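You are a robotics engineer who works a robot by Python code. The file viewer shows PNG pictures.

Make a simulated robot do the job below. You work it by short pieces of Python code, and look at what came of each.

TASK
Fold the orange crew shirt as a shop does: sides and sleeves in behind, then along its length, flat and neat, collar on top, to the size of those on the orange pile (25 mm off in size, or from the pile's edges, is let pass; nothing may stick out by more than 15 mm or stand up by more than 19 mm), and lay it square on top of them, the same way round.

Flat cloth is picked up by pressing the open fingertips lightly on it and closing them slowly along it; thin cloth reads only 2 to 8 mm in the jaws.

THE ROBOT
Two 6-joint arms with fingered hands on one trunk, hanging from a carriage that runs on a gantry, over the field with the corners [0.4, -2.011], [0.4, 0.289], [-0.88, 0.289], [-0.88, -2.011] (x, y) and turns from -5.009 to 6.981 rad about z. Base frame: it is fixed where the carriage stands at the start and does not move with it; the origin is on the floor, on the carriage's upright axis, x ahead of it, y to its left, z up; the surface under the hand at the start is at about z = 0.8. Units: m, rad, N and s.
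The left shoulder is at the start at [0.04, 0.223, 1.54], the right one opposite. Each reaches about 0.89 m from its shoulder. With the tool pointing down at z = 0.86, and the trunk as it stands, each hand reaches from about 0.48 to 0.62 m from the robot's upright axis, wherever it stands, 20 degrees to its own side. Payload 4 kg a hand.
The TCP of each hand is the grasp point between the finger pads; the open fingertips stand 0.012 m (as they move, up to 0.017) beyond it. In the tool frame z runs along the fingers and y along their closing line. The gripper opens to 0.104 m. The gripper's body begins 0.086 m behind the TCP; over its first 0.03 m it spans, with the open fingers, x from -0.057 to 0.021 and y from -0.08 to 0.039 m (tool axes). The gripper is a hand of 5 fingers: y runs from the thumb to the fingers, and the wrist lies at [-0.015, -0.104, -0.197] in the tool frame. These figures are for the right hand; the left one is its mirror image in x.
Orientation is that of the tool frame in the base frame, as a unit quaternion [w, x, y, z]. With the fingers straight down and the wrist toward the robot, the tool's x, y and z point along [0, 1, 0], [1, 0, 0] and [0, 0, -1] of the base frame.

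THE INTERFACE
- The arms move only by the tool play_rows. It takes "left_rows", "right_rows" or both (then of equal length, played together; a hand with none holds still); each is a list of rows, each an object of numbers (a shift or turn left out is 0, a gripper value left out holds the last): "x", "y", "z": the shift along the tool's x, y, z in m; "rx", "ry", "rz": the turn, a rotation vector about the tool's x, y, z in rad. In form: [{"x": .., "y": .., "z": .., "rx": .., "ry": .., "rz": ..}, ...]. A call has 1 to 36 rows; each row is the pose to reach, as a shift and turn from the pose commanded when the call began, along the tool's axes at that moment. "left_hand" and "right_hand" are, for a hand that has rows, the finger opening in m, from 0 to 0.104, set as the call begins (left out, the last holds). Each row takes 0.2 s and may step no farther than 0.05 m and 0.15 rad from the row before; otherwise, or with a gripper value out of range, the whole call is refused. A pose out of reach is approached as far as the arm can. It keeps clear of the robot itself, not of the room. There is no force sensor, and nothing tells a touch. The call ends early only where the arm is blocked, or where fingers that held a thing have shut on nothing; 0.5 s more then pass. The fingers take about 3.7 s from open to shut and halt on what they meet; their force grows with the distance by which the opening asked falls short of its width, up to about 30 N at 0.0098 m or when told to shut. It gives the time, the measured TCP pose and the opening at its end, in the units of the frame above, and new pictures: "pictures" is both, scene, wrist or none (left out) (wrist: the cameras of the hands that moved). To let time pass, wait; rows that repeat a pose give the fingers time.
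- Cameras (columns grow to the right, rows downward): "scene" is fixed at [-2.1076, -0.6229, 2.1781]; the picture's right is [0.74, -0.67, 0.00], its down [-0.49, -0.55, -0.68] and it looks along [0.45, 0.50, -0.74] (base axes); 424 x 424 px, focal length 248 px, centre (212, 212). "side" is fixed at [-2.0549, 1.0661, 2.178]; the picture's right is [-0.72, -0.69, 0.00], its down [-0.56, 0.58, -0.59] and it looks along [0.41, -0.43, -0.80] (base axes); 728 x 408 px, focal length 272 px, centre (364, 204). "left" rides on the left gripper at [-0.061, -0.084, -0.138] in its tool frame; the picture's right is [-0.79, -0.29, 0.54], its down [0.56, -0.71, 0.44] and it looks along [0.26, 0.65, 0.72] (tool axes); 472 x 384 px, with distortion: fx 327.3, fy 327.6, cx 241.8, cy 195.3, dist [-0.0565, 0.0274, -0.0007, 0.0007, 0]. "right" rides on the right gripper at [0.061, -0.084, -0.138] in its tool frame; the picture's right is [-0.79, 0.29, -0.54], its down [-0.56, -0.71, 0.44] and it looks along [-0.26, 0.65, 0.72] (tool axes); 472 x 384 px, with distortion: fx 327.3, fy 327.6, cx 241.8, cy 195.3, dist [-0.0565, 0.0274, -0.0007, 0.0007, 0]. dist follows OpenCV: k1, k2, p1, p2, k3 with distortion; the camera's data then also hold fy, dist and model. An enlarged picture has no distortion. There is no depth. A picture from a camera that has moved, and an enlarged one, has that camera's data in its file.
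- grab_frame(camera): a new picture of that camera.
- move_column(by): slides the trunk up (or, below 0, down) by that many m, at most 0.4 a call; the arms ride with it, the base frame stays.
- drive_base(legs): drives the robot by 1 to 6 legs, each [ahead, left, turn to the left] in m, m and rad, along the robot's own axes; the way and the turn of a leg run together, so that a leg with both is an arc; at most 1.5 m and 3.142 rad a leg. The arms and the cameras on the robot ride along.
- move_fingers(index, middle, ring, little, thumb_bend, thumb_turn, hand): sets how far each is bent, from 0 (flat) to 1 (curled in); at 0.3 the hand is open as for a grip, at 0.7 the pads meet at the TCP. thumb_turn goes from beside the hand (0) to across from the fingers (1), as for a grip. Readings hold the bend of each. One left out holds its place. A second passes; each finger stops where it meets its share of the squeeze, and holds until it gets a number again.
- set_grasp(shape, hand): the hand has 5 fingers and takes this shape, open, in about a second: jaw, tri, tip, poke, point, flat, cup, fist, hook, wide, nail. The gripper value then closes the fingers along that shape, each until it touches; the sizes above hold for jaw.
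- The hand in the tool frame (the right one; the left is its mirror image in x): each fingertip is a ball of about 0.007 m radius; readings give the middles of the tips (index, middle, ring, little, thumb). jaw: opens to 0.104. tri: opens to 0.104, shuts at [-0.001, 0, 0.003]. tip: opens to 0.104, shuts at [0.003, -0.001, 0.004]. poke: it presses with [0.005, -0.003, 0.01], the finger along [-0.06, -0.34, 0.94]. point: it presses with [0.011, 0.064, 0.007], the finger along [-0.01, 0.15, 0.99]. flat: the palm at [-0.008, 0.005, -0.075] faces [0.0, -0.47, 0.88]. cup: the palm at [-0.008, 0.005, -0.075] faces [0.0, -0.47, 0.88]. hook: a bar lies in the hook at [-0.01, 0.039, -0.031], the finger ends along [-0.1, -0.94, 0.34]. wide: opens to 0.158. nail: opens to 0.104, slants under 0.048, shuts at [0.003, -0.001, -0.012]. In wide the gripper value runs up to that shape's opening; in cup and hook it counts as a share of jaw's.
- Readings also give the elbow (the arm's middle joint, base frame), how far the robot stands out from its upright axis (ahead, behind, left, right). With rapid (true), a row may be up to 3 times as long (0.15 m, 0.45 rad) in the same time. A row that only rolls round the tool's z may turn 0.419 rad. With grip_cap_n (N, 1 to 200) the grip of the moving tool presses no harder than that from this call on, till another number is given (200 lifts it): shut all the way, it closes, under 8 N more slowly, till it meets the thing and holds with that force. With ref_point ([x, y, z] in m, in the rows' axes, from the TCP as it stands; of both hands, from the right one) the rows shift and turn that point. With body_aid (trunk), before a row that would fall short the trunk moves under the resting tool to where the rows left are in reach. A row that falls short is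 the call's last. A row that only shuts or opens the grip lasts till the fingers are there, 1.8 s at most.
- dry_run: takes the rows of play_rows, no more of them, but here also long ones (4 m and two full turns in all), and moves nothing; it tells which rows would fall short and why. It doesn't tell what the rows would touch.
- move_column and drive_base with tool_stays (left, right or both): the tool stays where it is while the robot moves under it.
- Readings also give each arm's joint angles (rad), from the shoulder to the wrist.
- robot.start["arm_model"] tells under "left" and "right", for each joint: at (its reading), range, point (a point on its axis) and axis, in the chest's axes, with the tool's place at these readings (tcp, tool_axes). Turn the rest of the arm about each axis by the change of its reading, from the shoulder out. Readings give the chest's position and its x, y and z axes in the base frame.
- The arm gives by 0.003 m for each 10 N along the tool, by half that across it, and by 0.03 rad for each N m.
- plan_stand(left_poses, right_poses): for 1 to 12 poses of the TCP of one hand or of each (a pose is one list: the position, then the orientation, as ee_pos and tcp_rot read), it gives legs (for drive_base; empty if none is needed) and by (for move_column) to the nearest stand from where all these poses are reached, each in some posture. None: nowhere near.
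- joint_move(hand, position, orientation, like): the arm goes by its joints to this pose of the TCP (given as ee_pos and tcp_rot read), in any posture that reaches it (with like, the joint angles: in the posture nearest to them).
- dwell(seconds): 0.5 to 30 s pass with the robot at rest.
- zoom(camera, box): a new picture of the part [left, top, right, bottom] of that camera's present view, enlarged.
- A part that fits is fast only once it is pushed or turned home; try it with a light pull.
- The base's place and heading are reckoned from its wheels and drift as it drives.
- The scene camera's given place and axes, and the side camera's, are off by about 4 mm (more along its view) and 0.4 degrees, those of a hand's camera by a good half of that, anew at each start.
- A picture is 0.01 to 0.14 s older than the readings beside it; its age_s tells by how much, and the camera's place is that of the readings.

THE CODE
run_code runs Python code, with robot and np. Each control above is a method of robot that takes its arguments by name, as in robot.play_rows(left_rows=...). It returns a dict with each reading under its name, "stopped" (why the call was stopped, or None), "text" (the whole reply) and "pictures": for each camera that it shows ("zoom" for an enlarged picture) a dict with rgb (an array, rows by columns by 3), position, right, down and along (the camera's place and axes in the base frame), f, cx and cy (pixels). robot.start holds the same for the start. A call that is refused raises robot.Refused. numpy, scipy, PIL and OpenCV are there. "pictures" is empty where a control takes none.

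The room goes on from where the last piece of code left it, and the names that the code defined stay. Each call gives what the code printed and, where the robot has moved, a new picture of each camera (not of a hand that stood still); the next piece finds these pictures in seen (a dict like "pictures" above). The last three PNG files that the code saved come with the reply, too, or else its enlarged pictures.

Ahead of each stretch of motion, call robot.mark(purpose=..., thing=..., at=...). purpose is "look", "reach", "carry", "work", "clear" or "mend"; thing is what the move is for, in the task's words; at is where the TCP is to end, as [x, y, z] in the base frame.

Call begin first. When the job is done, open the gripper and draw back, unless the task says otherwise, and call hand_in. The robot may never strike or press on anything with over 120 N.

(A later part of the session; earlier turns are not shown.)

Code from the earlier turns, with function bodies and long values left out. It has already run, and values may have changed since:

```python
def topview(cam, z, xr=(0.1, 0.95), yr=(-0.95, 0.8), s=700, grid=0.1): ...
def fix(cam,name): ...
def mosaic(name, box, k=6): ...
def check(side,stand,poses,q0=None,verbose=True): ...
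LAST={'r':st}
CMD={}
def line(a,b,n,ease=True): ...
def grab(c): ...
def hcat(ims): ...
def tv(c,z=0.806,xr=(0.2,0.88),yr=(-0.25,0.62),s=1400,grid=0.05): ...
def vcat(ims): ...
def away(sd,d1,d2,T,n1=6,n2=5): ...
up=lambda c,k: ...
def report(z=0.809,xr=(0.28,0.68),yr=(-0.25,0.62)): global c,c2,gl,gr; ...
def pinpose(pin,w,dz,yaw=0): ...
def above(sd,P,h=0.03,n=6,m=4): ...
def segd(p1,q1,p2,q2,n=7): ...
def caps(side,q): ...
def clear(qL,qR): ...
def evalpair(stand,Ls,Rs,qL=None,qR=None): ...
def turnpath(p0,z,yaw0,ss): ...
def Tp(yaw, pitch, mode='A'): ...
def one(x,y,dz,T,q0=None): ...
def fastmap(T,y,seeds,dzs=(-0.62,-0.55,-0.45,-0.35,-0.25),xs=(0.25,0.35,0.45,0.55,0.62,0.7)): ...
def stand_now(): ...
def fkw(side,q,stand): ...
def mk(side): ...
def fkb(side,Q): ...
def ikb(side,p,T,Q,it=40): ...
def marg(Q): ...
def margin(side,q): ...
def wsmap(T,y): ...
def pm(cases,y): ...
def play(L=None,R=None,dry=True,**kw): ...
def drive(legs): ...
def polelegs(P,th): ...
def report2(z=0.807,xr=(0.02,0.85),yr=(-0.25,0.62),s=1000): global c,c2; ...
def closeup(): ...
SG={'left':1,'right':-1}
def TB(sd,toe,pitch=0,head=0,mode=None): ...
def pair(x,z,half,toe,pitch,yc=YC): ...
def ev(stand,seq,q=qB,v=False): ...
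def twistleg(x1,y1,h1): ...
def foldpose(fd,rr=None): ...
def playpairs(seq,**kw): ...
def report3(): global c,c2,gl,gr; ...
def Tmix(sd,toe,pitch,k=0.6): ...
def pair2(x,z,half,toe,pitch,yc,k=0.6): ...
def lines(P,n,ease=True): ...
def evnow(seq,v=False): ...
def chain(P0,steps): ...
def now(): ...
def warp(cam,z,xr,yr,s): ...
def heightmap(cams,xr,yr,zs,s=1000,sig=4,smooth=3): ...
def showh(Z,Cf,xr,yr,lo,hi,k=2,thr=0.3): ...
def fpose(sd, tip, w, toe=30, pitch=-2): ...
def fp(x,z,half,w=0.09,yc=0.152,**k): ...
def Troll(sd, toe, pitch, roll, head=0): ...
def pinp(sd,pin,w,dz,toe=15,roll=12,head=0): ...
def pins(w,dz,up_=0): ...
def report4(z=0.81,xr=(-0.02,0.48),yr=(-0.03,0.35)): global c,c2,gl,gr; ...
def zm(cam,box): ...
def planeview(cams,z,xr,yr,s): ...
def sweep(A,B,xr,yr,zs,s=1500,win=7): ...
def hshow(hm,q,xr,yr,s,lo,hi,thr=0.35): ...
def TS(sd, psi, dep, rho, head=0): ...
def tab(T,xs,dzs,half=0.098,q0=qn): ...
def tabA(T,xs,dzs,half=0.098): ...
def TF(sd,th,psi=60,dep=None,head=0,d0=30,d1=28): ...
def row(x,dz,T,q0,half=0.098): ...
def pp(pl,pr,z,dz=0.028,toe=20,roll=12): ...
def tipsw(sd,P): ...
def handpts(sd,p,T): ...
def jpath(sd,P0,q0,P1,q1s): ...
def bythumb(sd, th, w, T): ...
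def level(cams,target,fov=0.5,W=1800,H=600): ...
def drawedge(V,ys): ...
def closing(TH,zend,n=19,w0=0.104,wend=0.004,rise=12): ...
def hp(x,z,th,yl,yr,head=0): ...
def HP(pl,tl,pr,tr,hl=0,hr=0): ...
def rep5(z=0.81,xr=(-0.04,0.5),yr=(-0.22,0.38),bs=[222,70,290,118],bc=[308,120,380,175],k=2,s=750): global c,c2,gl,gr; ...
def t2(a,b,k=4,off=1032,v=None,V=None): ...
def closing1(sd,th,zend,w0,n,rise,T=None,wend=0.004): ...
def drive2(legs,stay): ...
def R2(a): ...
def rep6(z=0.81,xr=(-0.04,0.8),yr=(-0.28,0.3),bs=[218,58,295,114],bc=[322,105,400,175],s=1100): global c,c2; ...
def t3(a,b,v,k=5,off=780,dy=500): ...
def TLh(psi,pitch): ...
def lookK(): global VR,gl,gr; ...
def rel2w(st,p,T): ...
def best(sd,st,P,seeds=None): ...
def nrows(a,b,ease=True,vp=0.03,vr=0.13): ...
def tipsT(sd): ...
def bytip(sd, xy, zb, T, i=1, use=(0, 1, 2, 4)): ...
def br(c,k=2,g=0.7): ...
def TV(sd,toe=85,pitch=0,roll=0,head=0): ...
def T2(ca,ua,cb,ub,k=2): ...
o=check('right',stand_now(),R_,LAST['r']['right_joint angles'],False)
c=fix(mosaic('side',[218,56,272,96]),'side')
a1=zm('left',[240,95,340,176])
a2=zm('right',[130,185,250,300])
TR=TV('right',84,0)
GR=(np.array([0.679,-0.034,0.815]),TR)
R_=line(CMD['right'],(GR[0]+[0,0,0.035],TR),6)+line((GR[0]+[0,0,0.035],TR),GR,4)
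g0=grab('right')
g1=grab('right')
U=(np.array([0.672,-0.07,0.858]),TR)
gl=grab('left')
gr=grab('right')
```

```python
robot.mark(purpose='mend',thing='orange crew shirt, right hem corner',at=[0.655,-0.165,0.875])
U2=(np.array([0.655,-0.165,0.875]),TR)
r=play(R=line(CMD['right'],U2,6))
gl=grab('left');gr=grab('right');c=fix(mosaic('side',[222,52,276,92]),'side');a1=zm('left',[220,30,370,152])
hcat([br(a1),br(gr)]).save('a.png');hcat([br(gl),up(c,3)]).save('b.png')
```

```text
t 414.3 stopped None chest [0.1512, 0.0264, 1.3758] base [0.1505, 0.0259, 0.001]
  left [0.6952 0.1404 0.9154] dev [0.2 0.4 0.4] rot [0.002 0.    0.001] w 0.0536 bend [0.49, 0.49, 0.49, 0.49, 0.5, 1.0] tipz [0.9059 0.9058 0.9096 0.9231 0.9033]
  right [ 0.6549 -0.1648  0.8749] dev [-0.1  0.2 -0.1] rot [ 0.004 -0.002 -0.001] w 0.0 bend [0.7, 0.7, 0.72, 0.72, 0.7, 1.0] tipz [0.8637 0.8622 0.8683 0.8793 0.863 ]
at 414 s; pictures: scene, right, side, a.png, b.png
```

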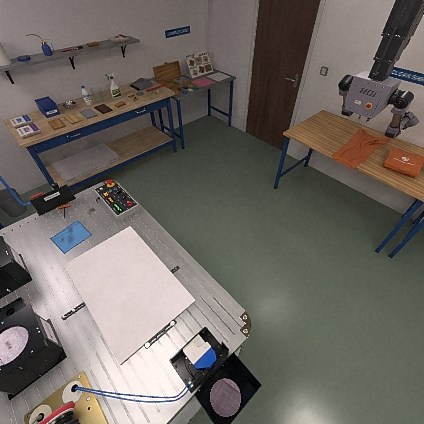

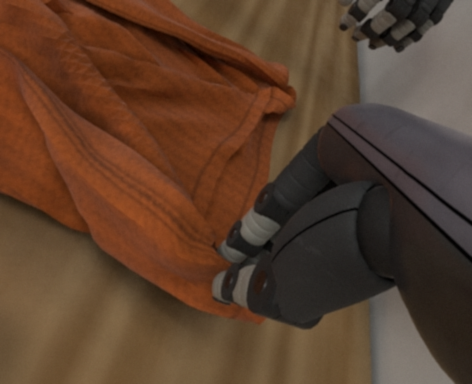

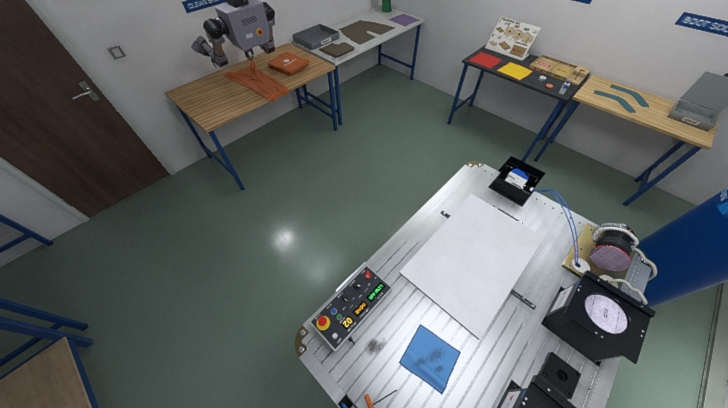

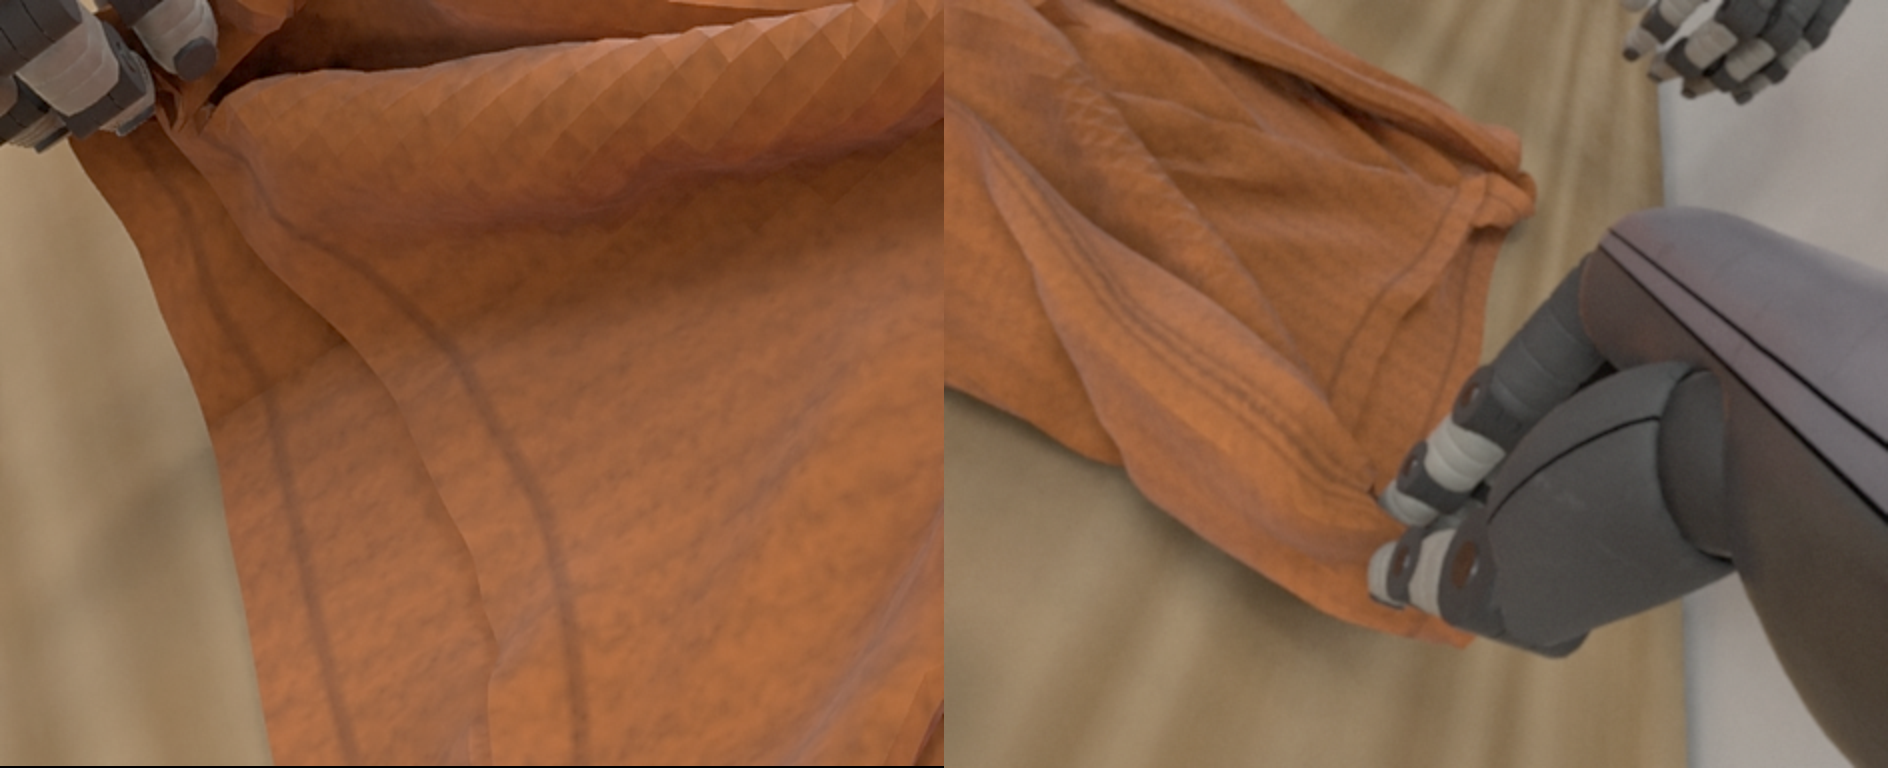

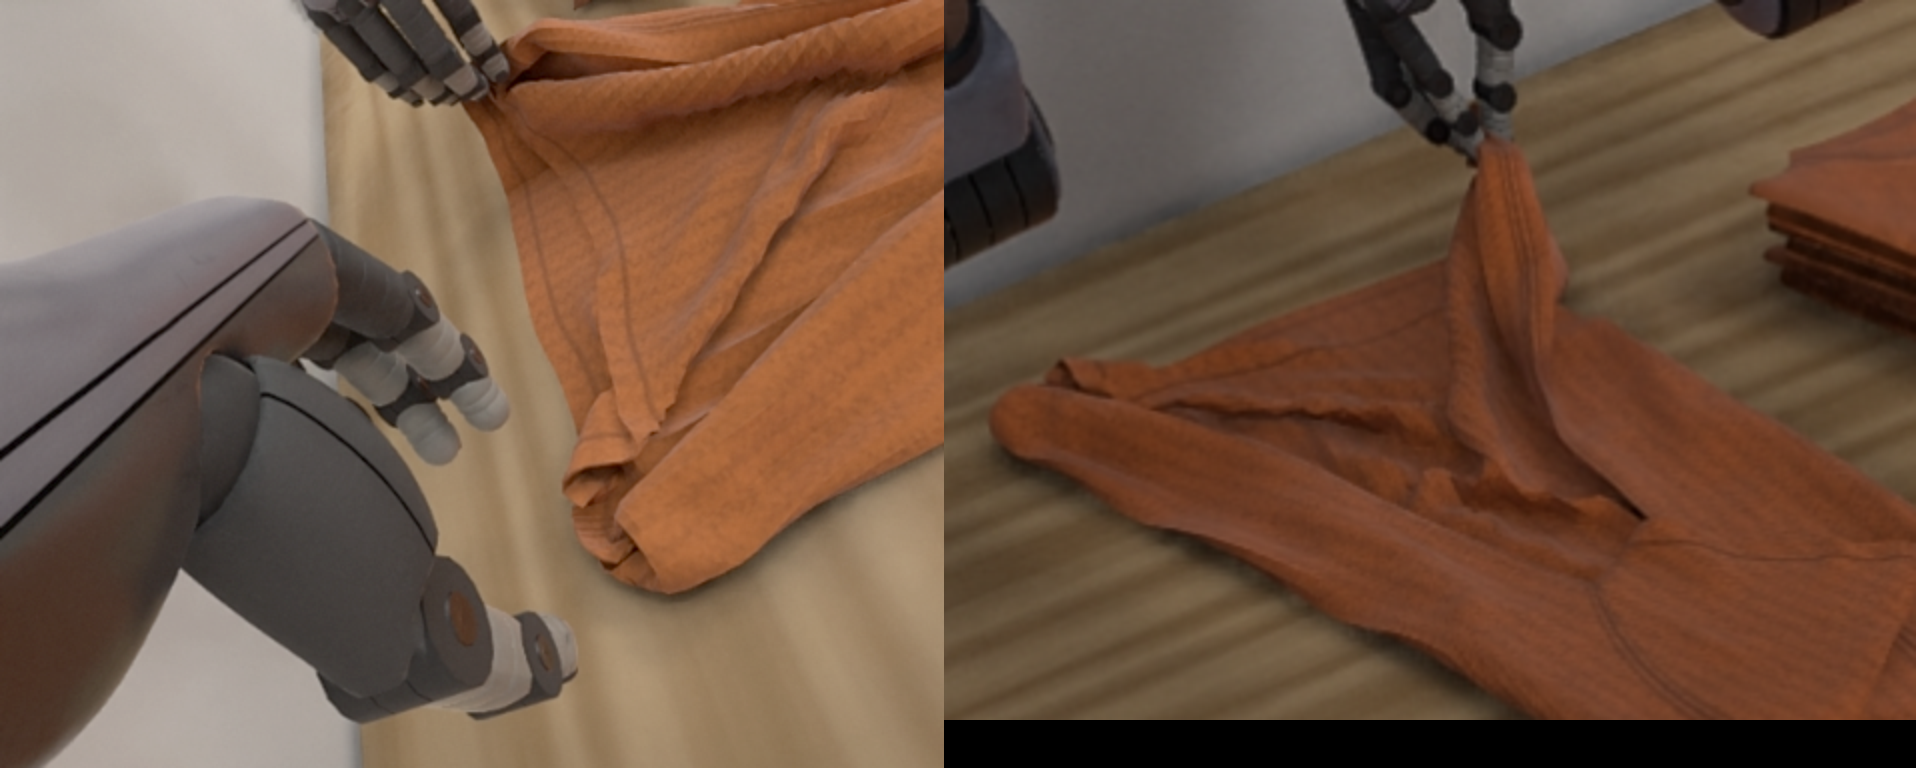

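```python
a1=zm('left',[215,0,305,73]);a2=zm('right',[150,215,290,329]);c2=fix(mosaic('scene',[372,128,400,152]),'scene')
hcat([br(a1),br(a2)]).save('a.png');up(c2,4).save('b.png')
```

```text
at 414 s; pictures: a.png, b.png
```

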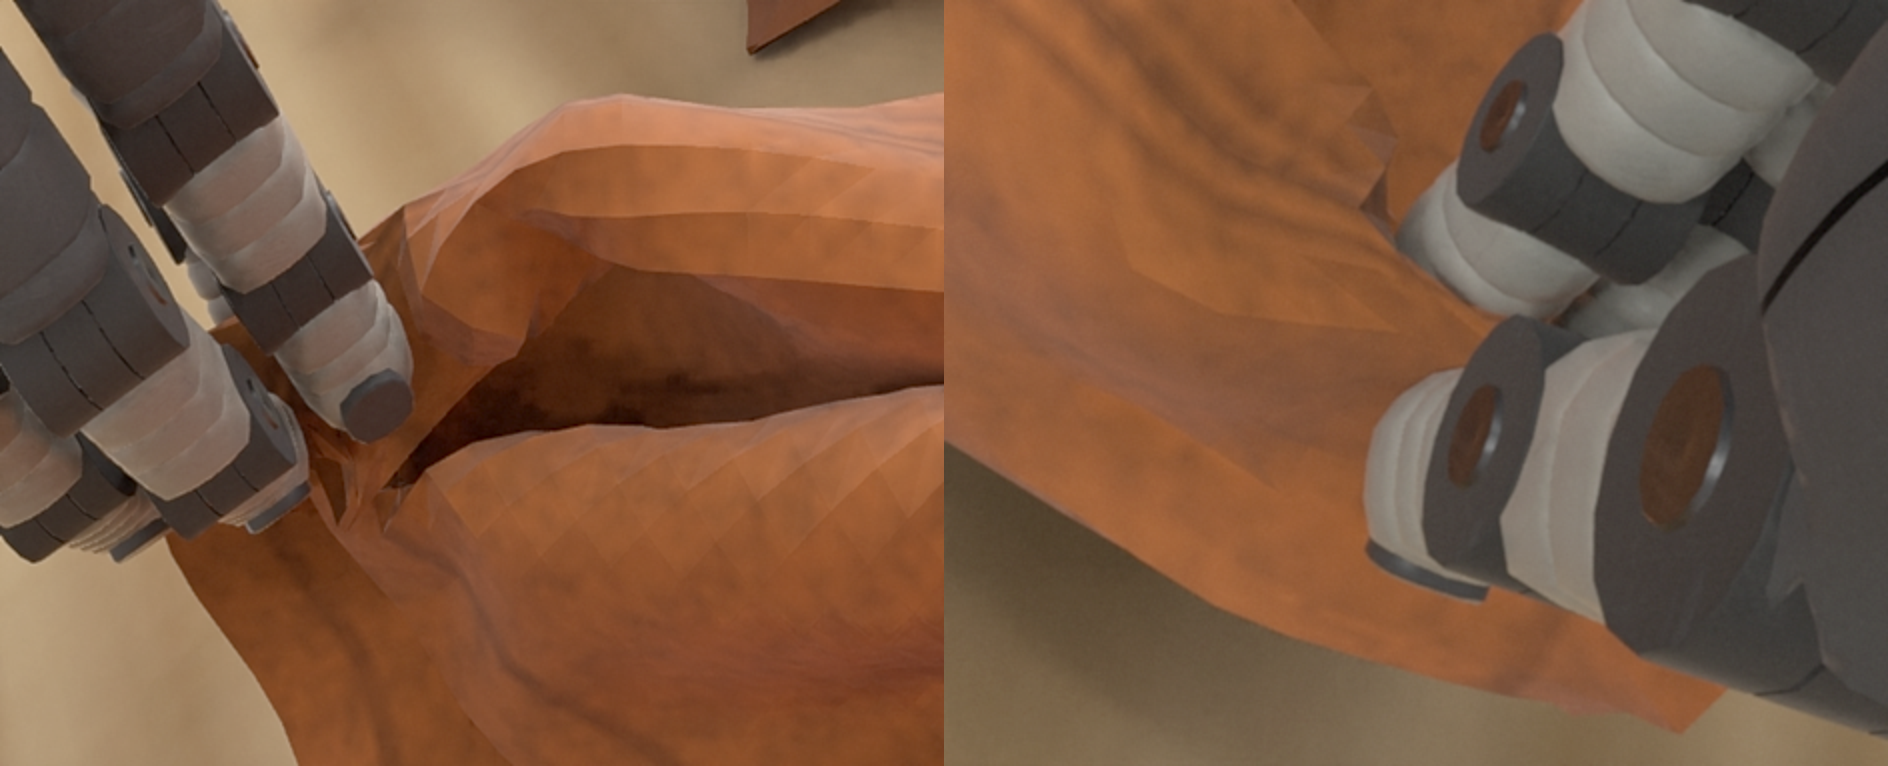

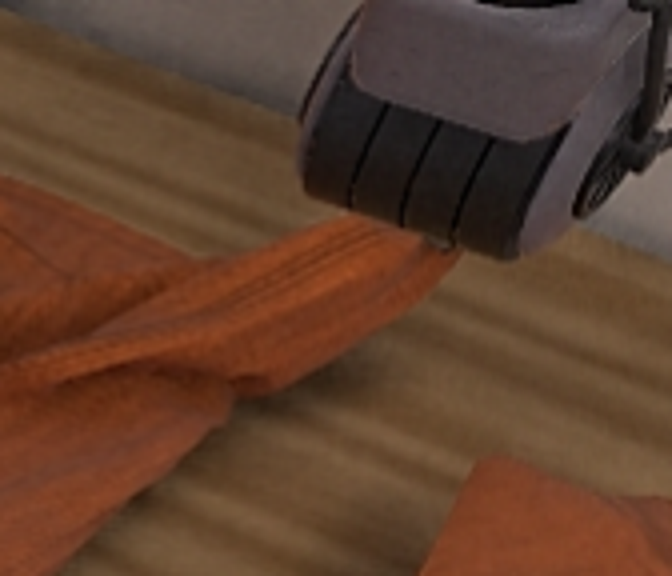

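```python
TLo=TV('left',88,0)
def bymid(xy,zb,T,sd='left',w=0.104):
    m=np.array([0.0102*SG[sd] if False else (0.0102 if sd=='left' else -0.0102),w/2+0.007,0.004]);return (np.array([xy[0],xy[1],zb+0.007])-T@m,T)
A0=bymid((0.647,0.064),0.85,TLo);A1=bymid((0.646,0.064),0.8065,TLo);A2_=bymid((0.644,0.082),0.806,TLo);A3=bymid((0.644,0.084),0.8013,TLo)
A4=bymid((0.625,0.14),0.8013,TLo);A5=bymid((0.595,0.185),0.8013,TLo)
RH=(np.array([0.652,-0.185,0.842]),TR)
seq=chain(now(),[([A0,RH],9,True),([A1,RH],4,True),([A2_,RH],2,False),([A3,RH],2,False)])
oL,oR=evnow(seq)
seq2=chain([A3,RH],[([A4,RH],5,False),([A5,RH],5,False)]);print(A1[0],[round(o[1],2) for o in oL])
```

```text
err 0.0001 margin 0.03 sv 0.114 clear 0.189
[0.6337 0.1226 0.8175] [np.float64(0.15), np.float64(0.14), np.float64(0.12), np.float64(0.1), np.float64(0.08), np.float64(0.07), np.float64(0.05), np.float64(0.04), np.float64(0.03), np.float64(0.03), np.float64(0.03), np.float64(0.04), np.float64(0.04), np.float64(0.06), np.float64(0.08), np.float64(0.08), np.float64(0.09)]
at 414 s; pictures: none, as the robot has not moved
```

```python
robot.mark(purpose='mend',thing='orange crew shirt, rolled left flap',at=A3[0].tolist())
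r=playpairs(seq,lh=0.104)
gl=grab('left');gr=grab('right');c=fix(mosaic('side',[216,52,270,92]),'side')
hcat([br(gl),br(gr)]).save('a.png');up(c,3).save('b.png')
```

```text
t 417.9 stopped None chest [0.1511, 0.0264, 1.3758] base [0.1505, 0.0258, 0.001]
  left [0.6315 0.143  0.8131] dev [-0.2  0.4  0.8] rot [-0.     0.004 -0.003] w 0.0989 bend [0.3, 0.3, 0.3, 0.33, 0.33, 0.98] tipz [0.8034 0.802  0.8061 0.8212 0.8053]
  right [ 0.6521 -0.1847  0.8424] dev [0.1 0.3 0.4] rot [ 0.002 -0.002 -0.001] w 0.0 bend [0.7, 0.7, 0.72, 0.72, 0.7, 1.0] tipz [0.8312 0.8297 0.8358 0.8468 0.8305]
at 418 s; pictures: scene, right, left, side, a.png, b.png
```

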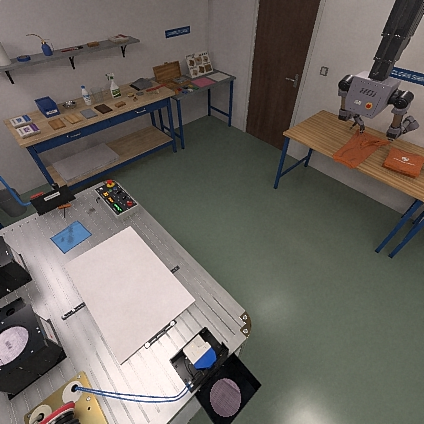

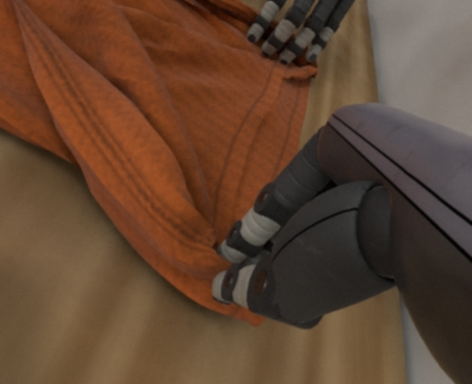

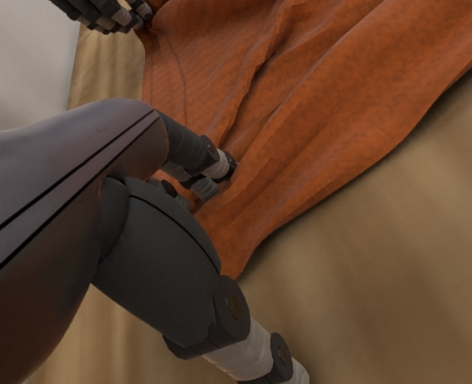

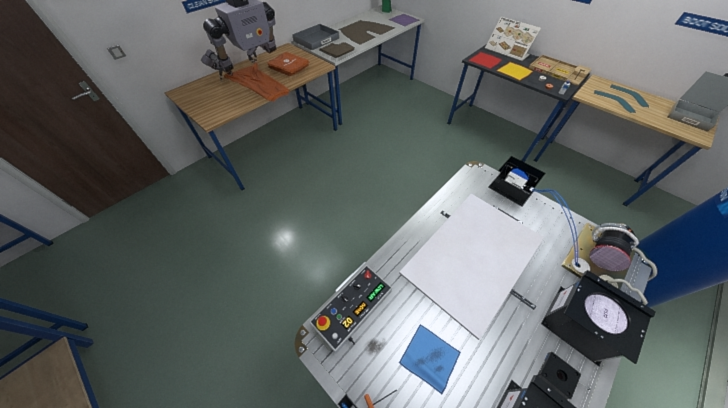

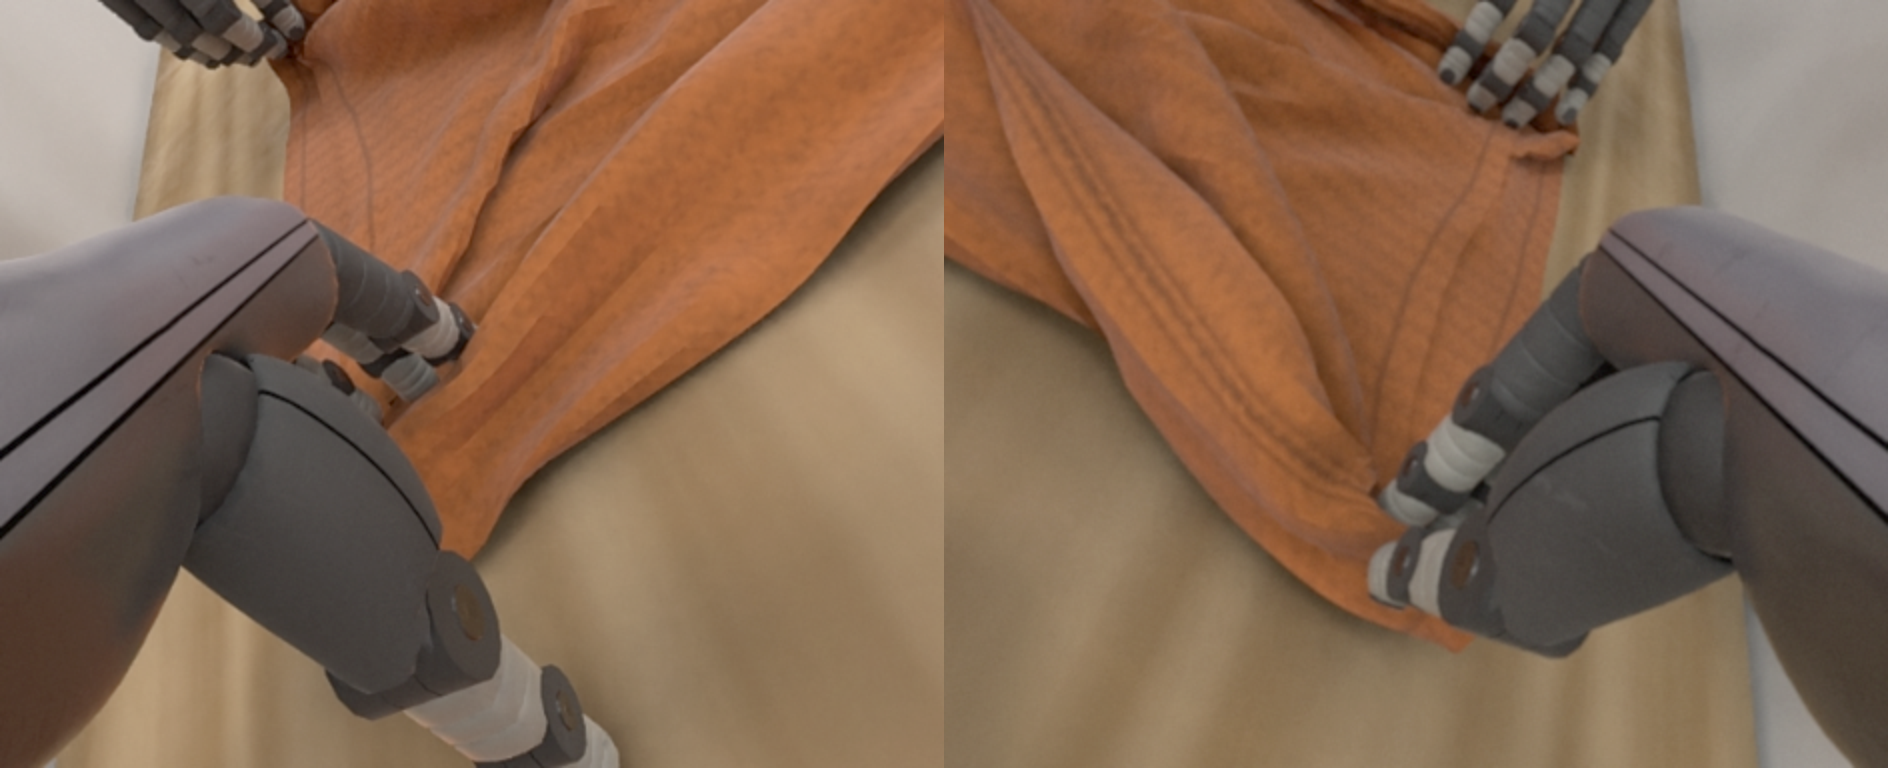

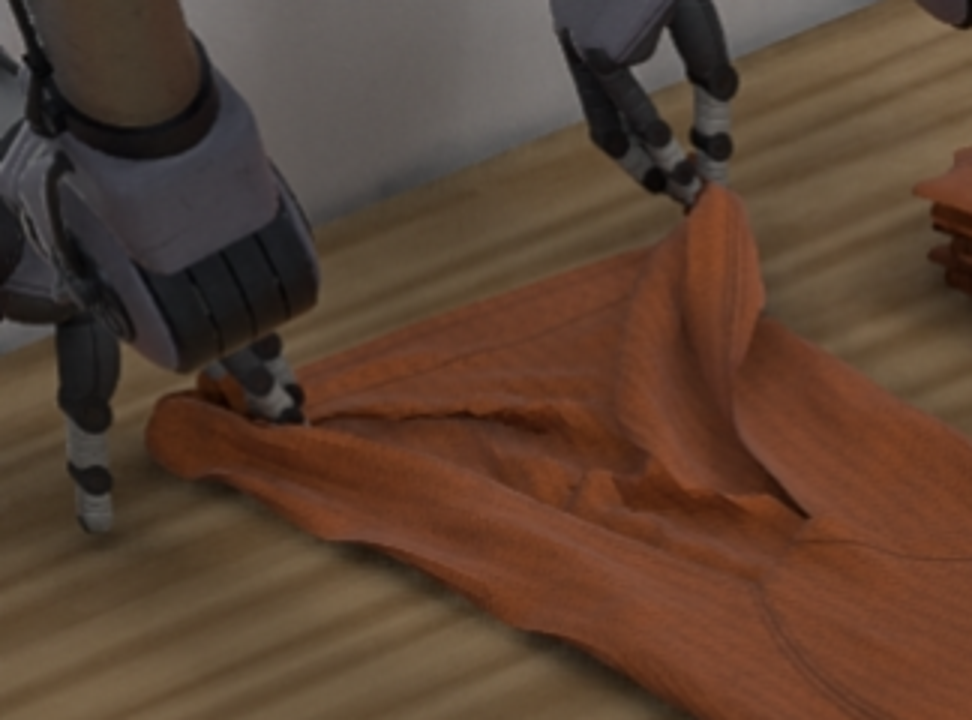

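```python
robot.mark(purpose='mend',thing='orange crew shirt, rolled left flap',at=A5[0].tolist())
r=play(L=[s_[0] for s_ in seq2])
gl=grab('left');gr=grab('right');c=fix(mosaic('side',[216,52,270,92]),'side')
hcat([br(gl),br(gr)]).save('a.png');up(c,3).save('b.png')
```

```text
t 420.5 stopped None chest [0.1512, 0.0263, 1.3758] base [0.1505, 0.0258, 0.001]
  left [0.5825 0.2433 0.8132] dev [-0.2 -0.3  0.9] rot [-0.004  0.002 -0.003] w 0.0989 bend [0.3, 0.3, 0.3, 0.33, 0.33, 0.98] tipz [0.8036 0.8023 0.8065 0.8216 0.8052]
  right [ 0.6522 -0.1849  0.8424] dev [0.2 0.1 0.4] rot [ 0.002 -0.002 -0.001] w 0.0 bend [0.7, 0.7, 0.72, 0.72, 0.7, 1.0] tipz [0.8312 0.83   0.8358 0.8468 0.8305]
at 421 s; pictures: scene, left, side, a.png, b.png
```

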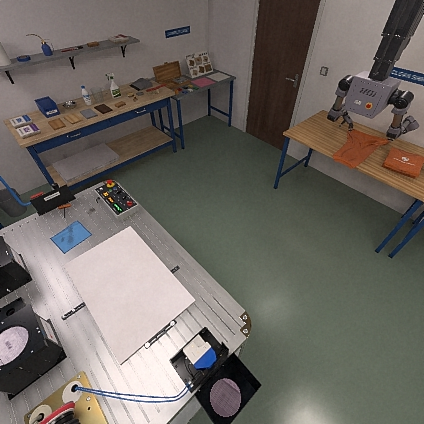

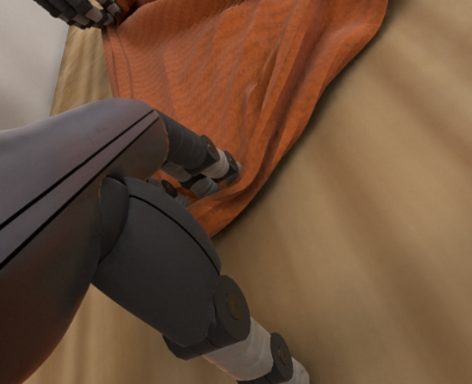

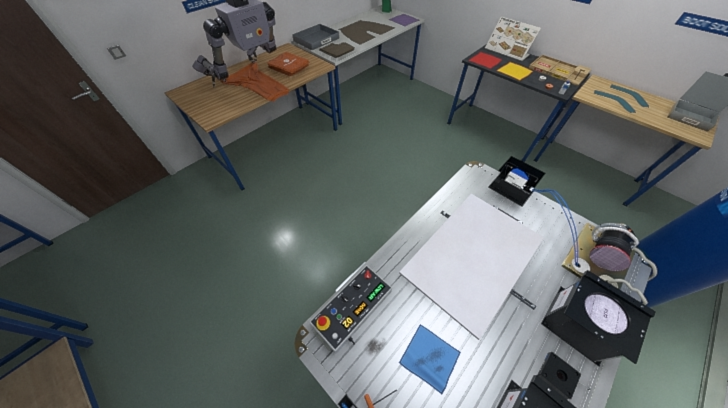

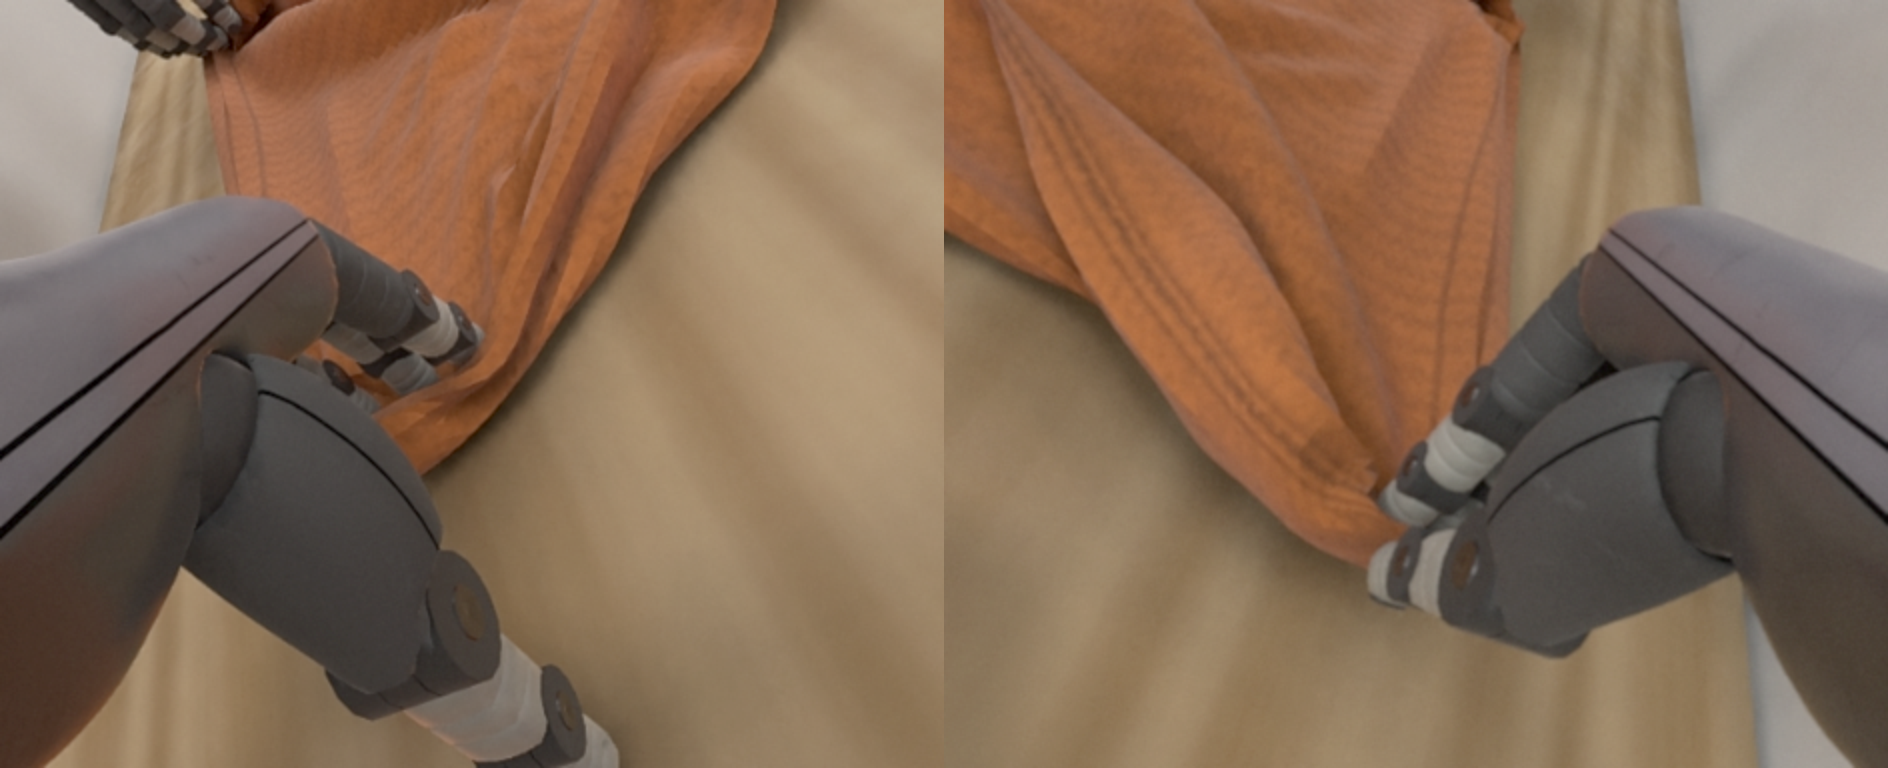

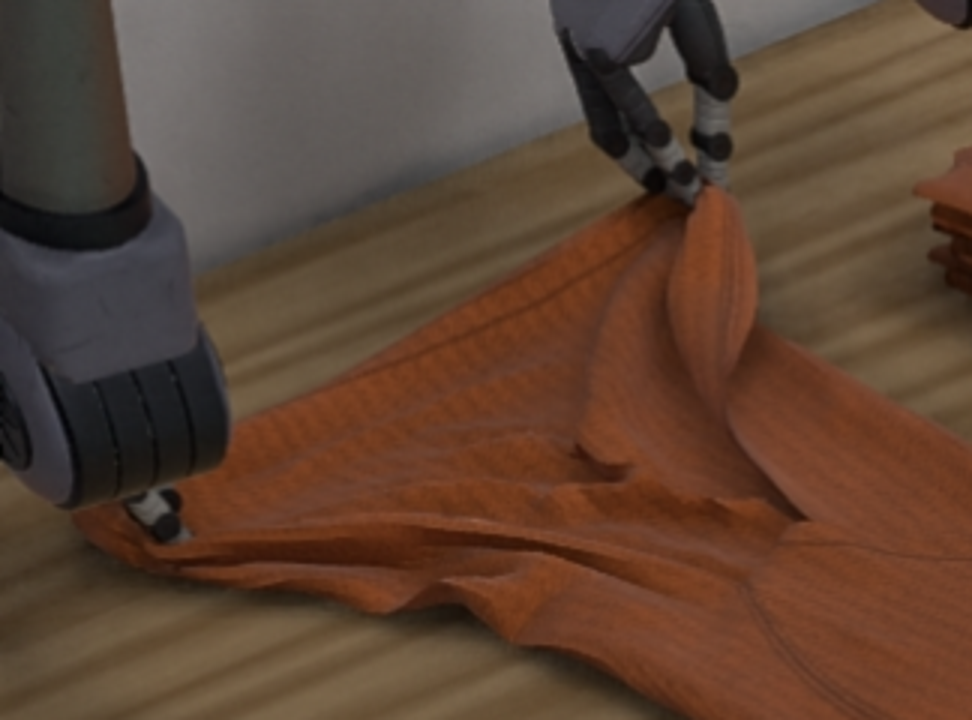

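```python
HL=(np.array([0.645,0.235,0.885]),TV('left',85,0))
robot.mark(purpose='mend',thing='orange crew shirt, left hem corner',at=HL[0].tolist())
P1=(CMD['left'][0]+[0,-0.006,0.03],CMD['left'][1])
r=play(L=line(CMD['left'],P1,3,False)+line(P1,HL,6),lh=0.06)
gl=grab('left');gr=grab('right');c=fix(mosaic('side',[216,52,270,92]),'side');b1=zm('left',[200,130,380,276])
hcat([br(gl),br(b1)]).save('a.png');hcat([up(c,3),br(gr)]).save('b.png')
```

```text
t 422.9 stopped None chest [0.1513, 0.0263, 1.3758] base [0.1505, 0.0258, 0.001]
  left [0.6454 0.2352 0.8852] dev [0.4 0.2 0.2] rot [ 0.002  0.006 -0.001] w 0.0598 bend [0.47, 0.47, 0.47, 0.47, 0.47, 1.0] tipz [0.8739 0.8735 0.8784 0.8906 0.8747]
  right [ 0.6523 -0.1848  0.8425] dev [0.3 0.2 0.5] rot [ 0.002 -0.004 -0.001] w 0.0 bend [0.7, 0.7, 0.72, 0.72, 0.7, 1.0] tipz [0.8313 0.8301 0.836  0.847  0.8306]
at 423 s; pictures: scene, left, side, a.png, b.png
```

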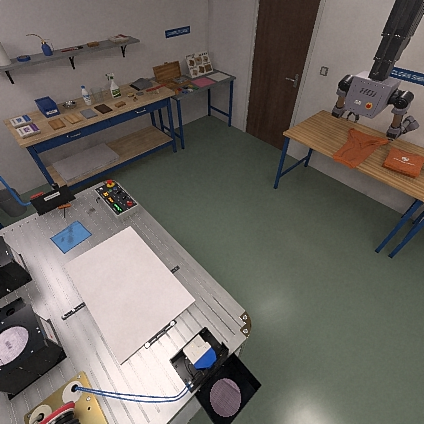

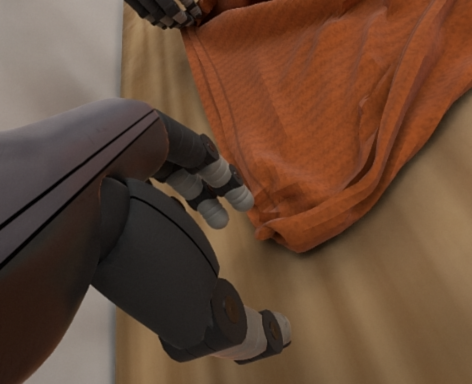

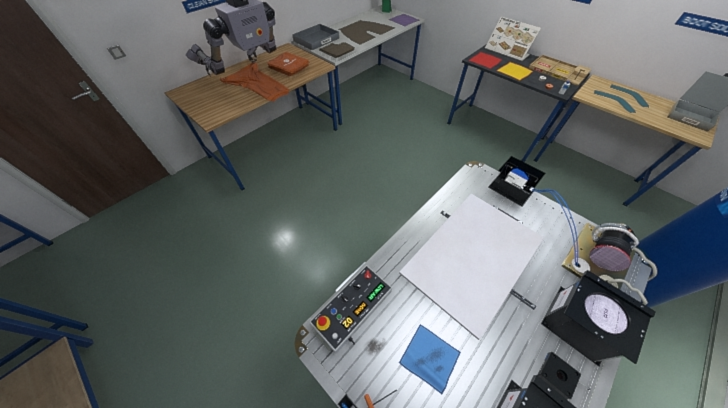

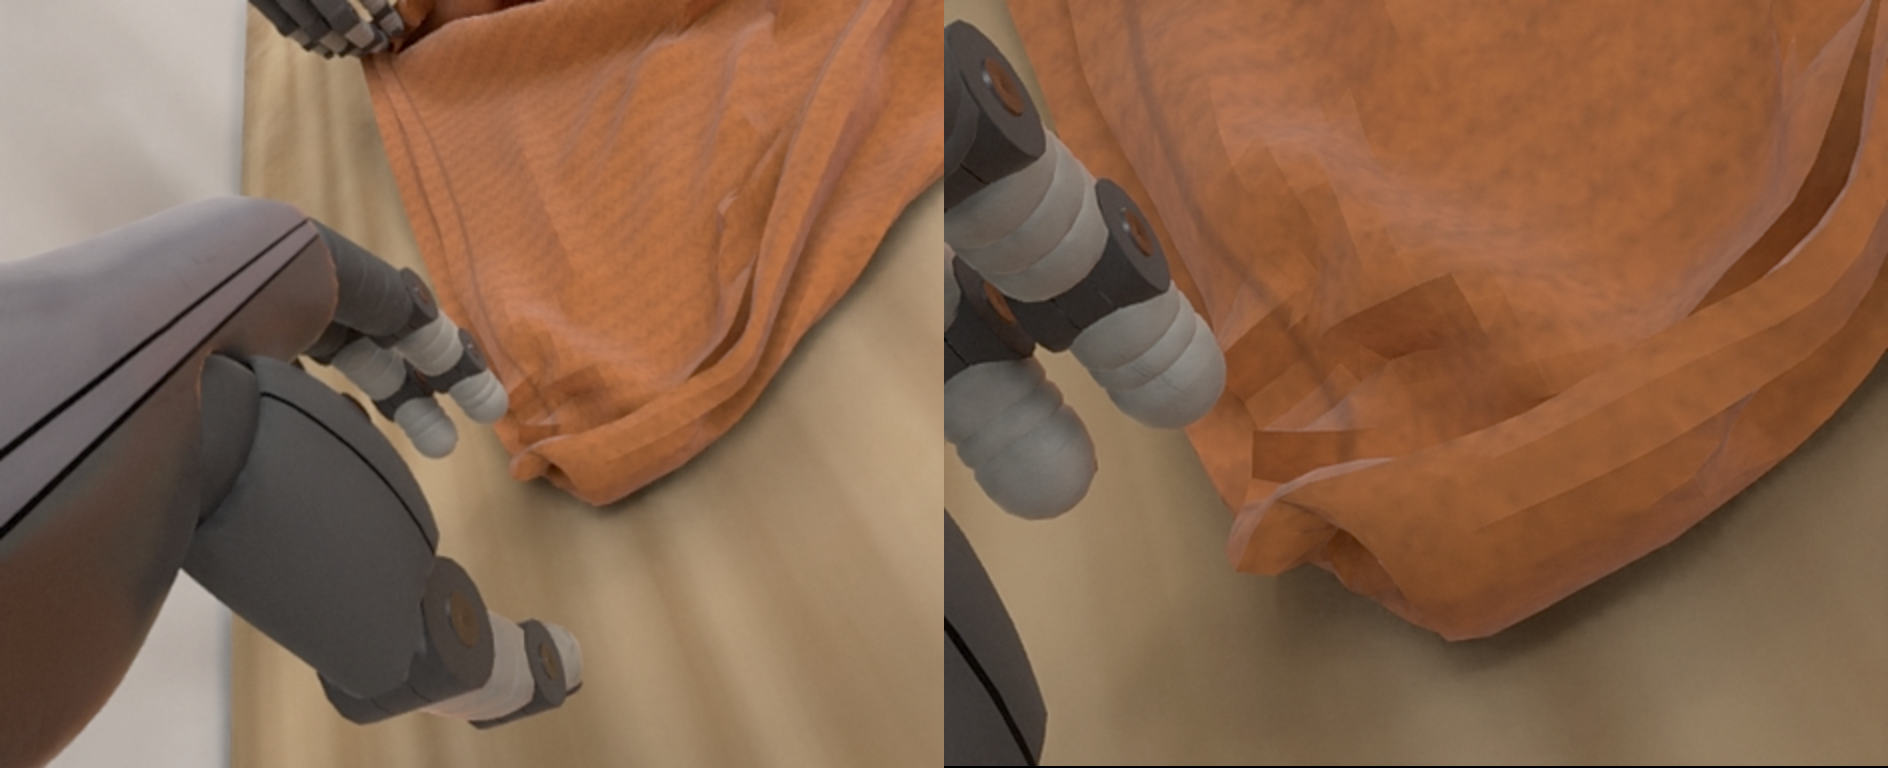

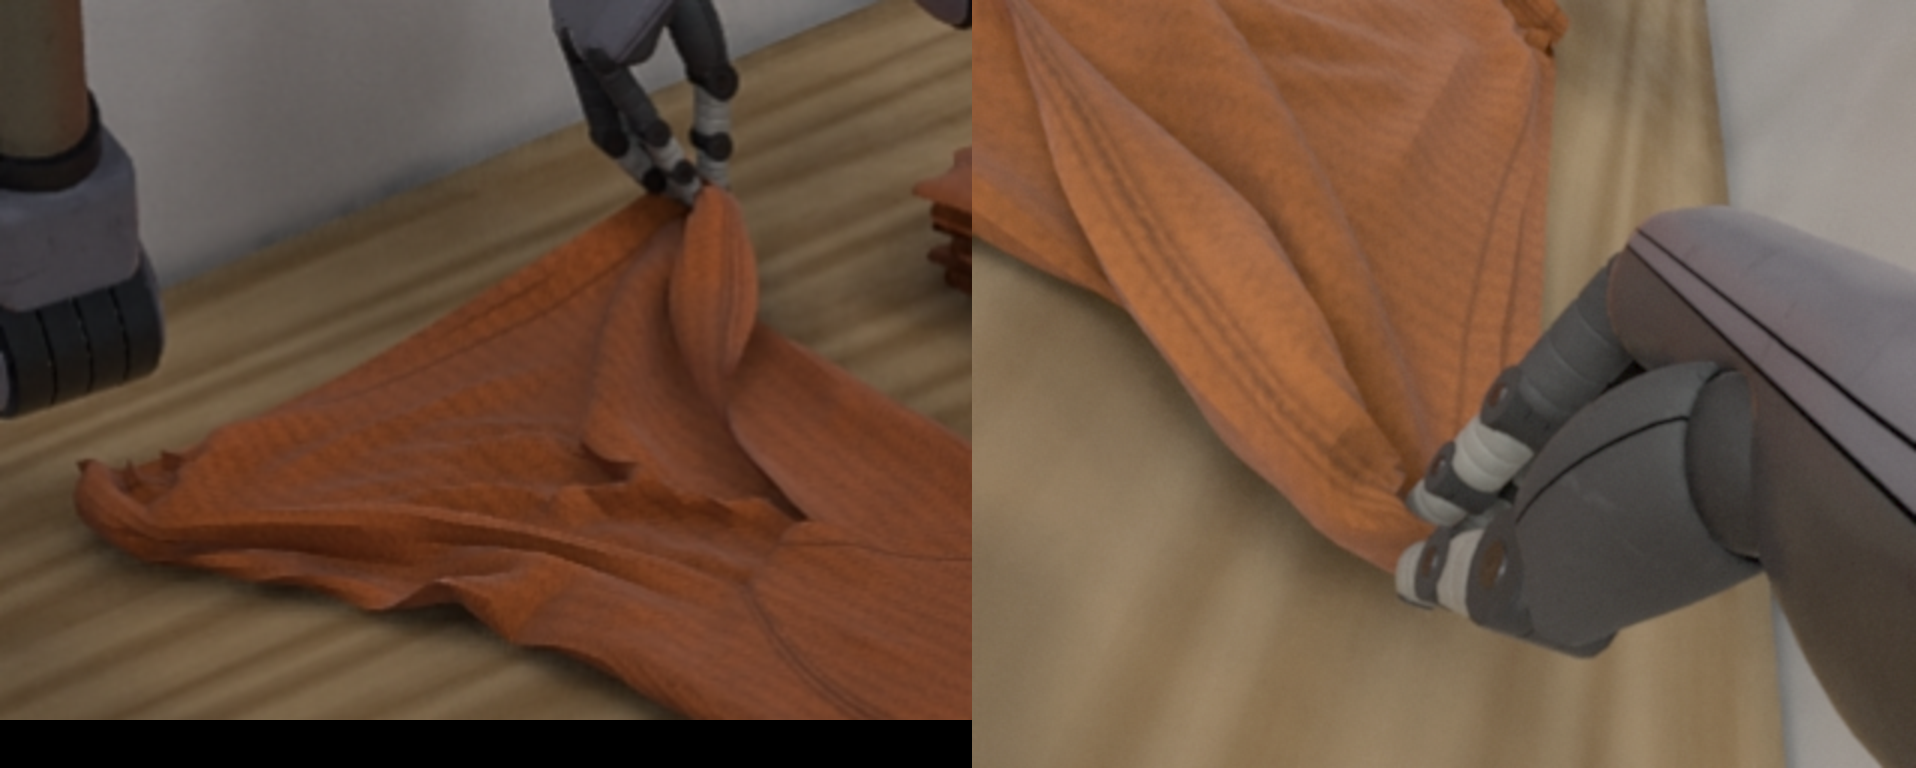

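```python
b2=zm('right',[240,0,320,50]);b3=zm('left',[240,190,320,255])
hcat([br(b2),br(b3)]).save('a.png')
hcat([topview(g,0.81,(0.3,0.75),(-0.26,0.3),1500,0.05) for g in(gl,c)]).save('b.png')
```

```text
at 423 s; pictures: a.png, b.png
```

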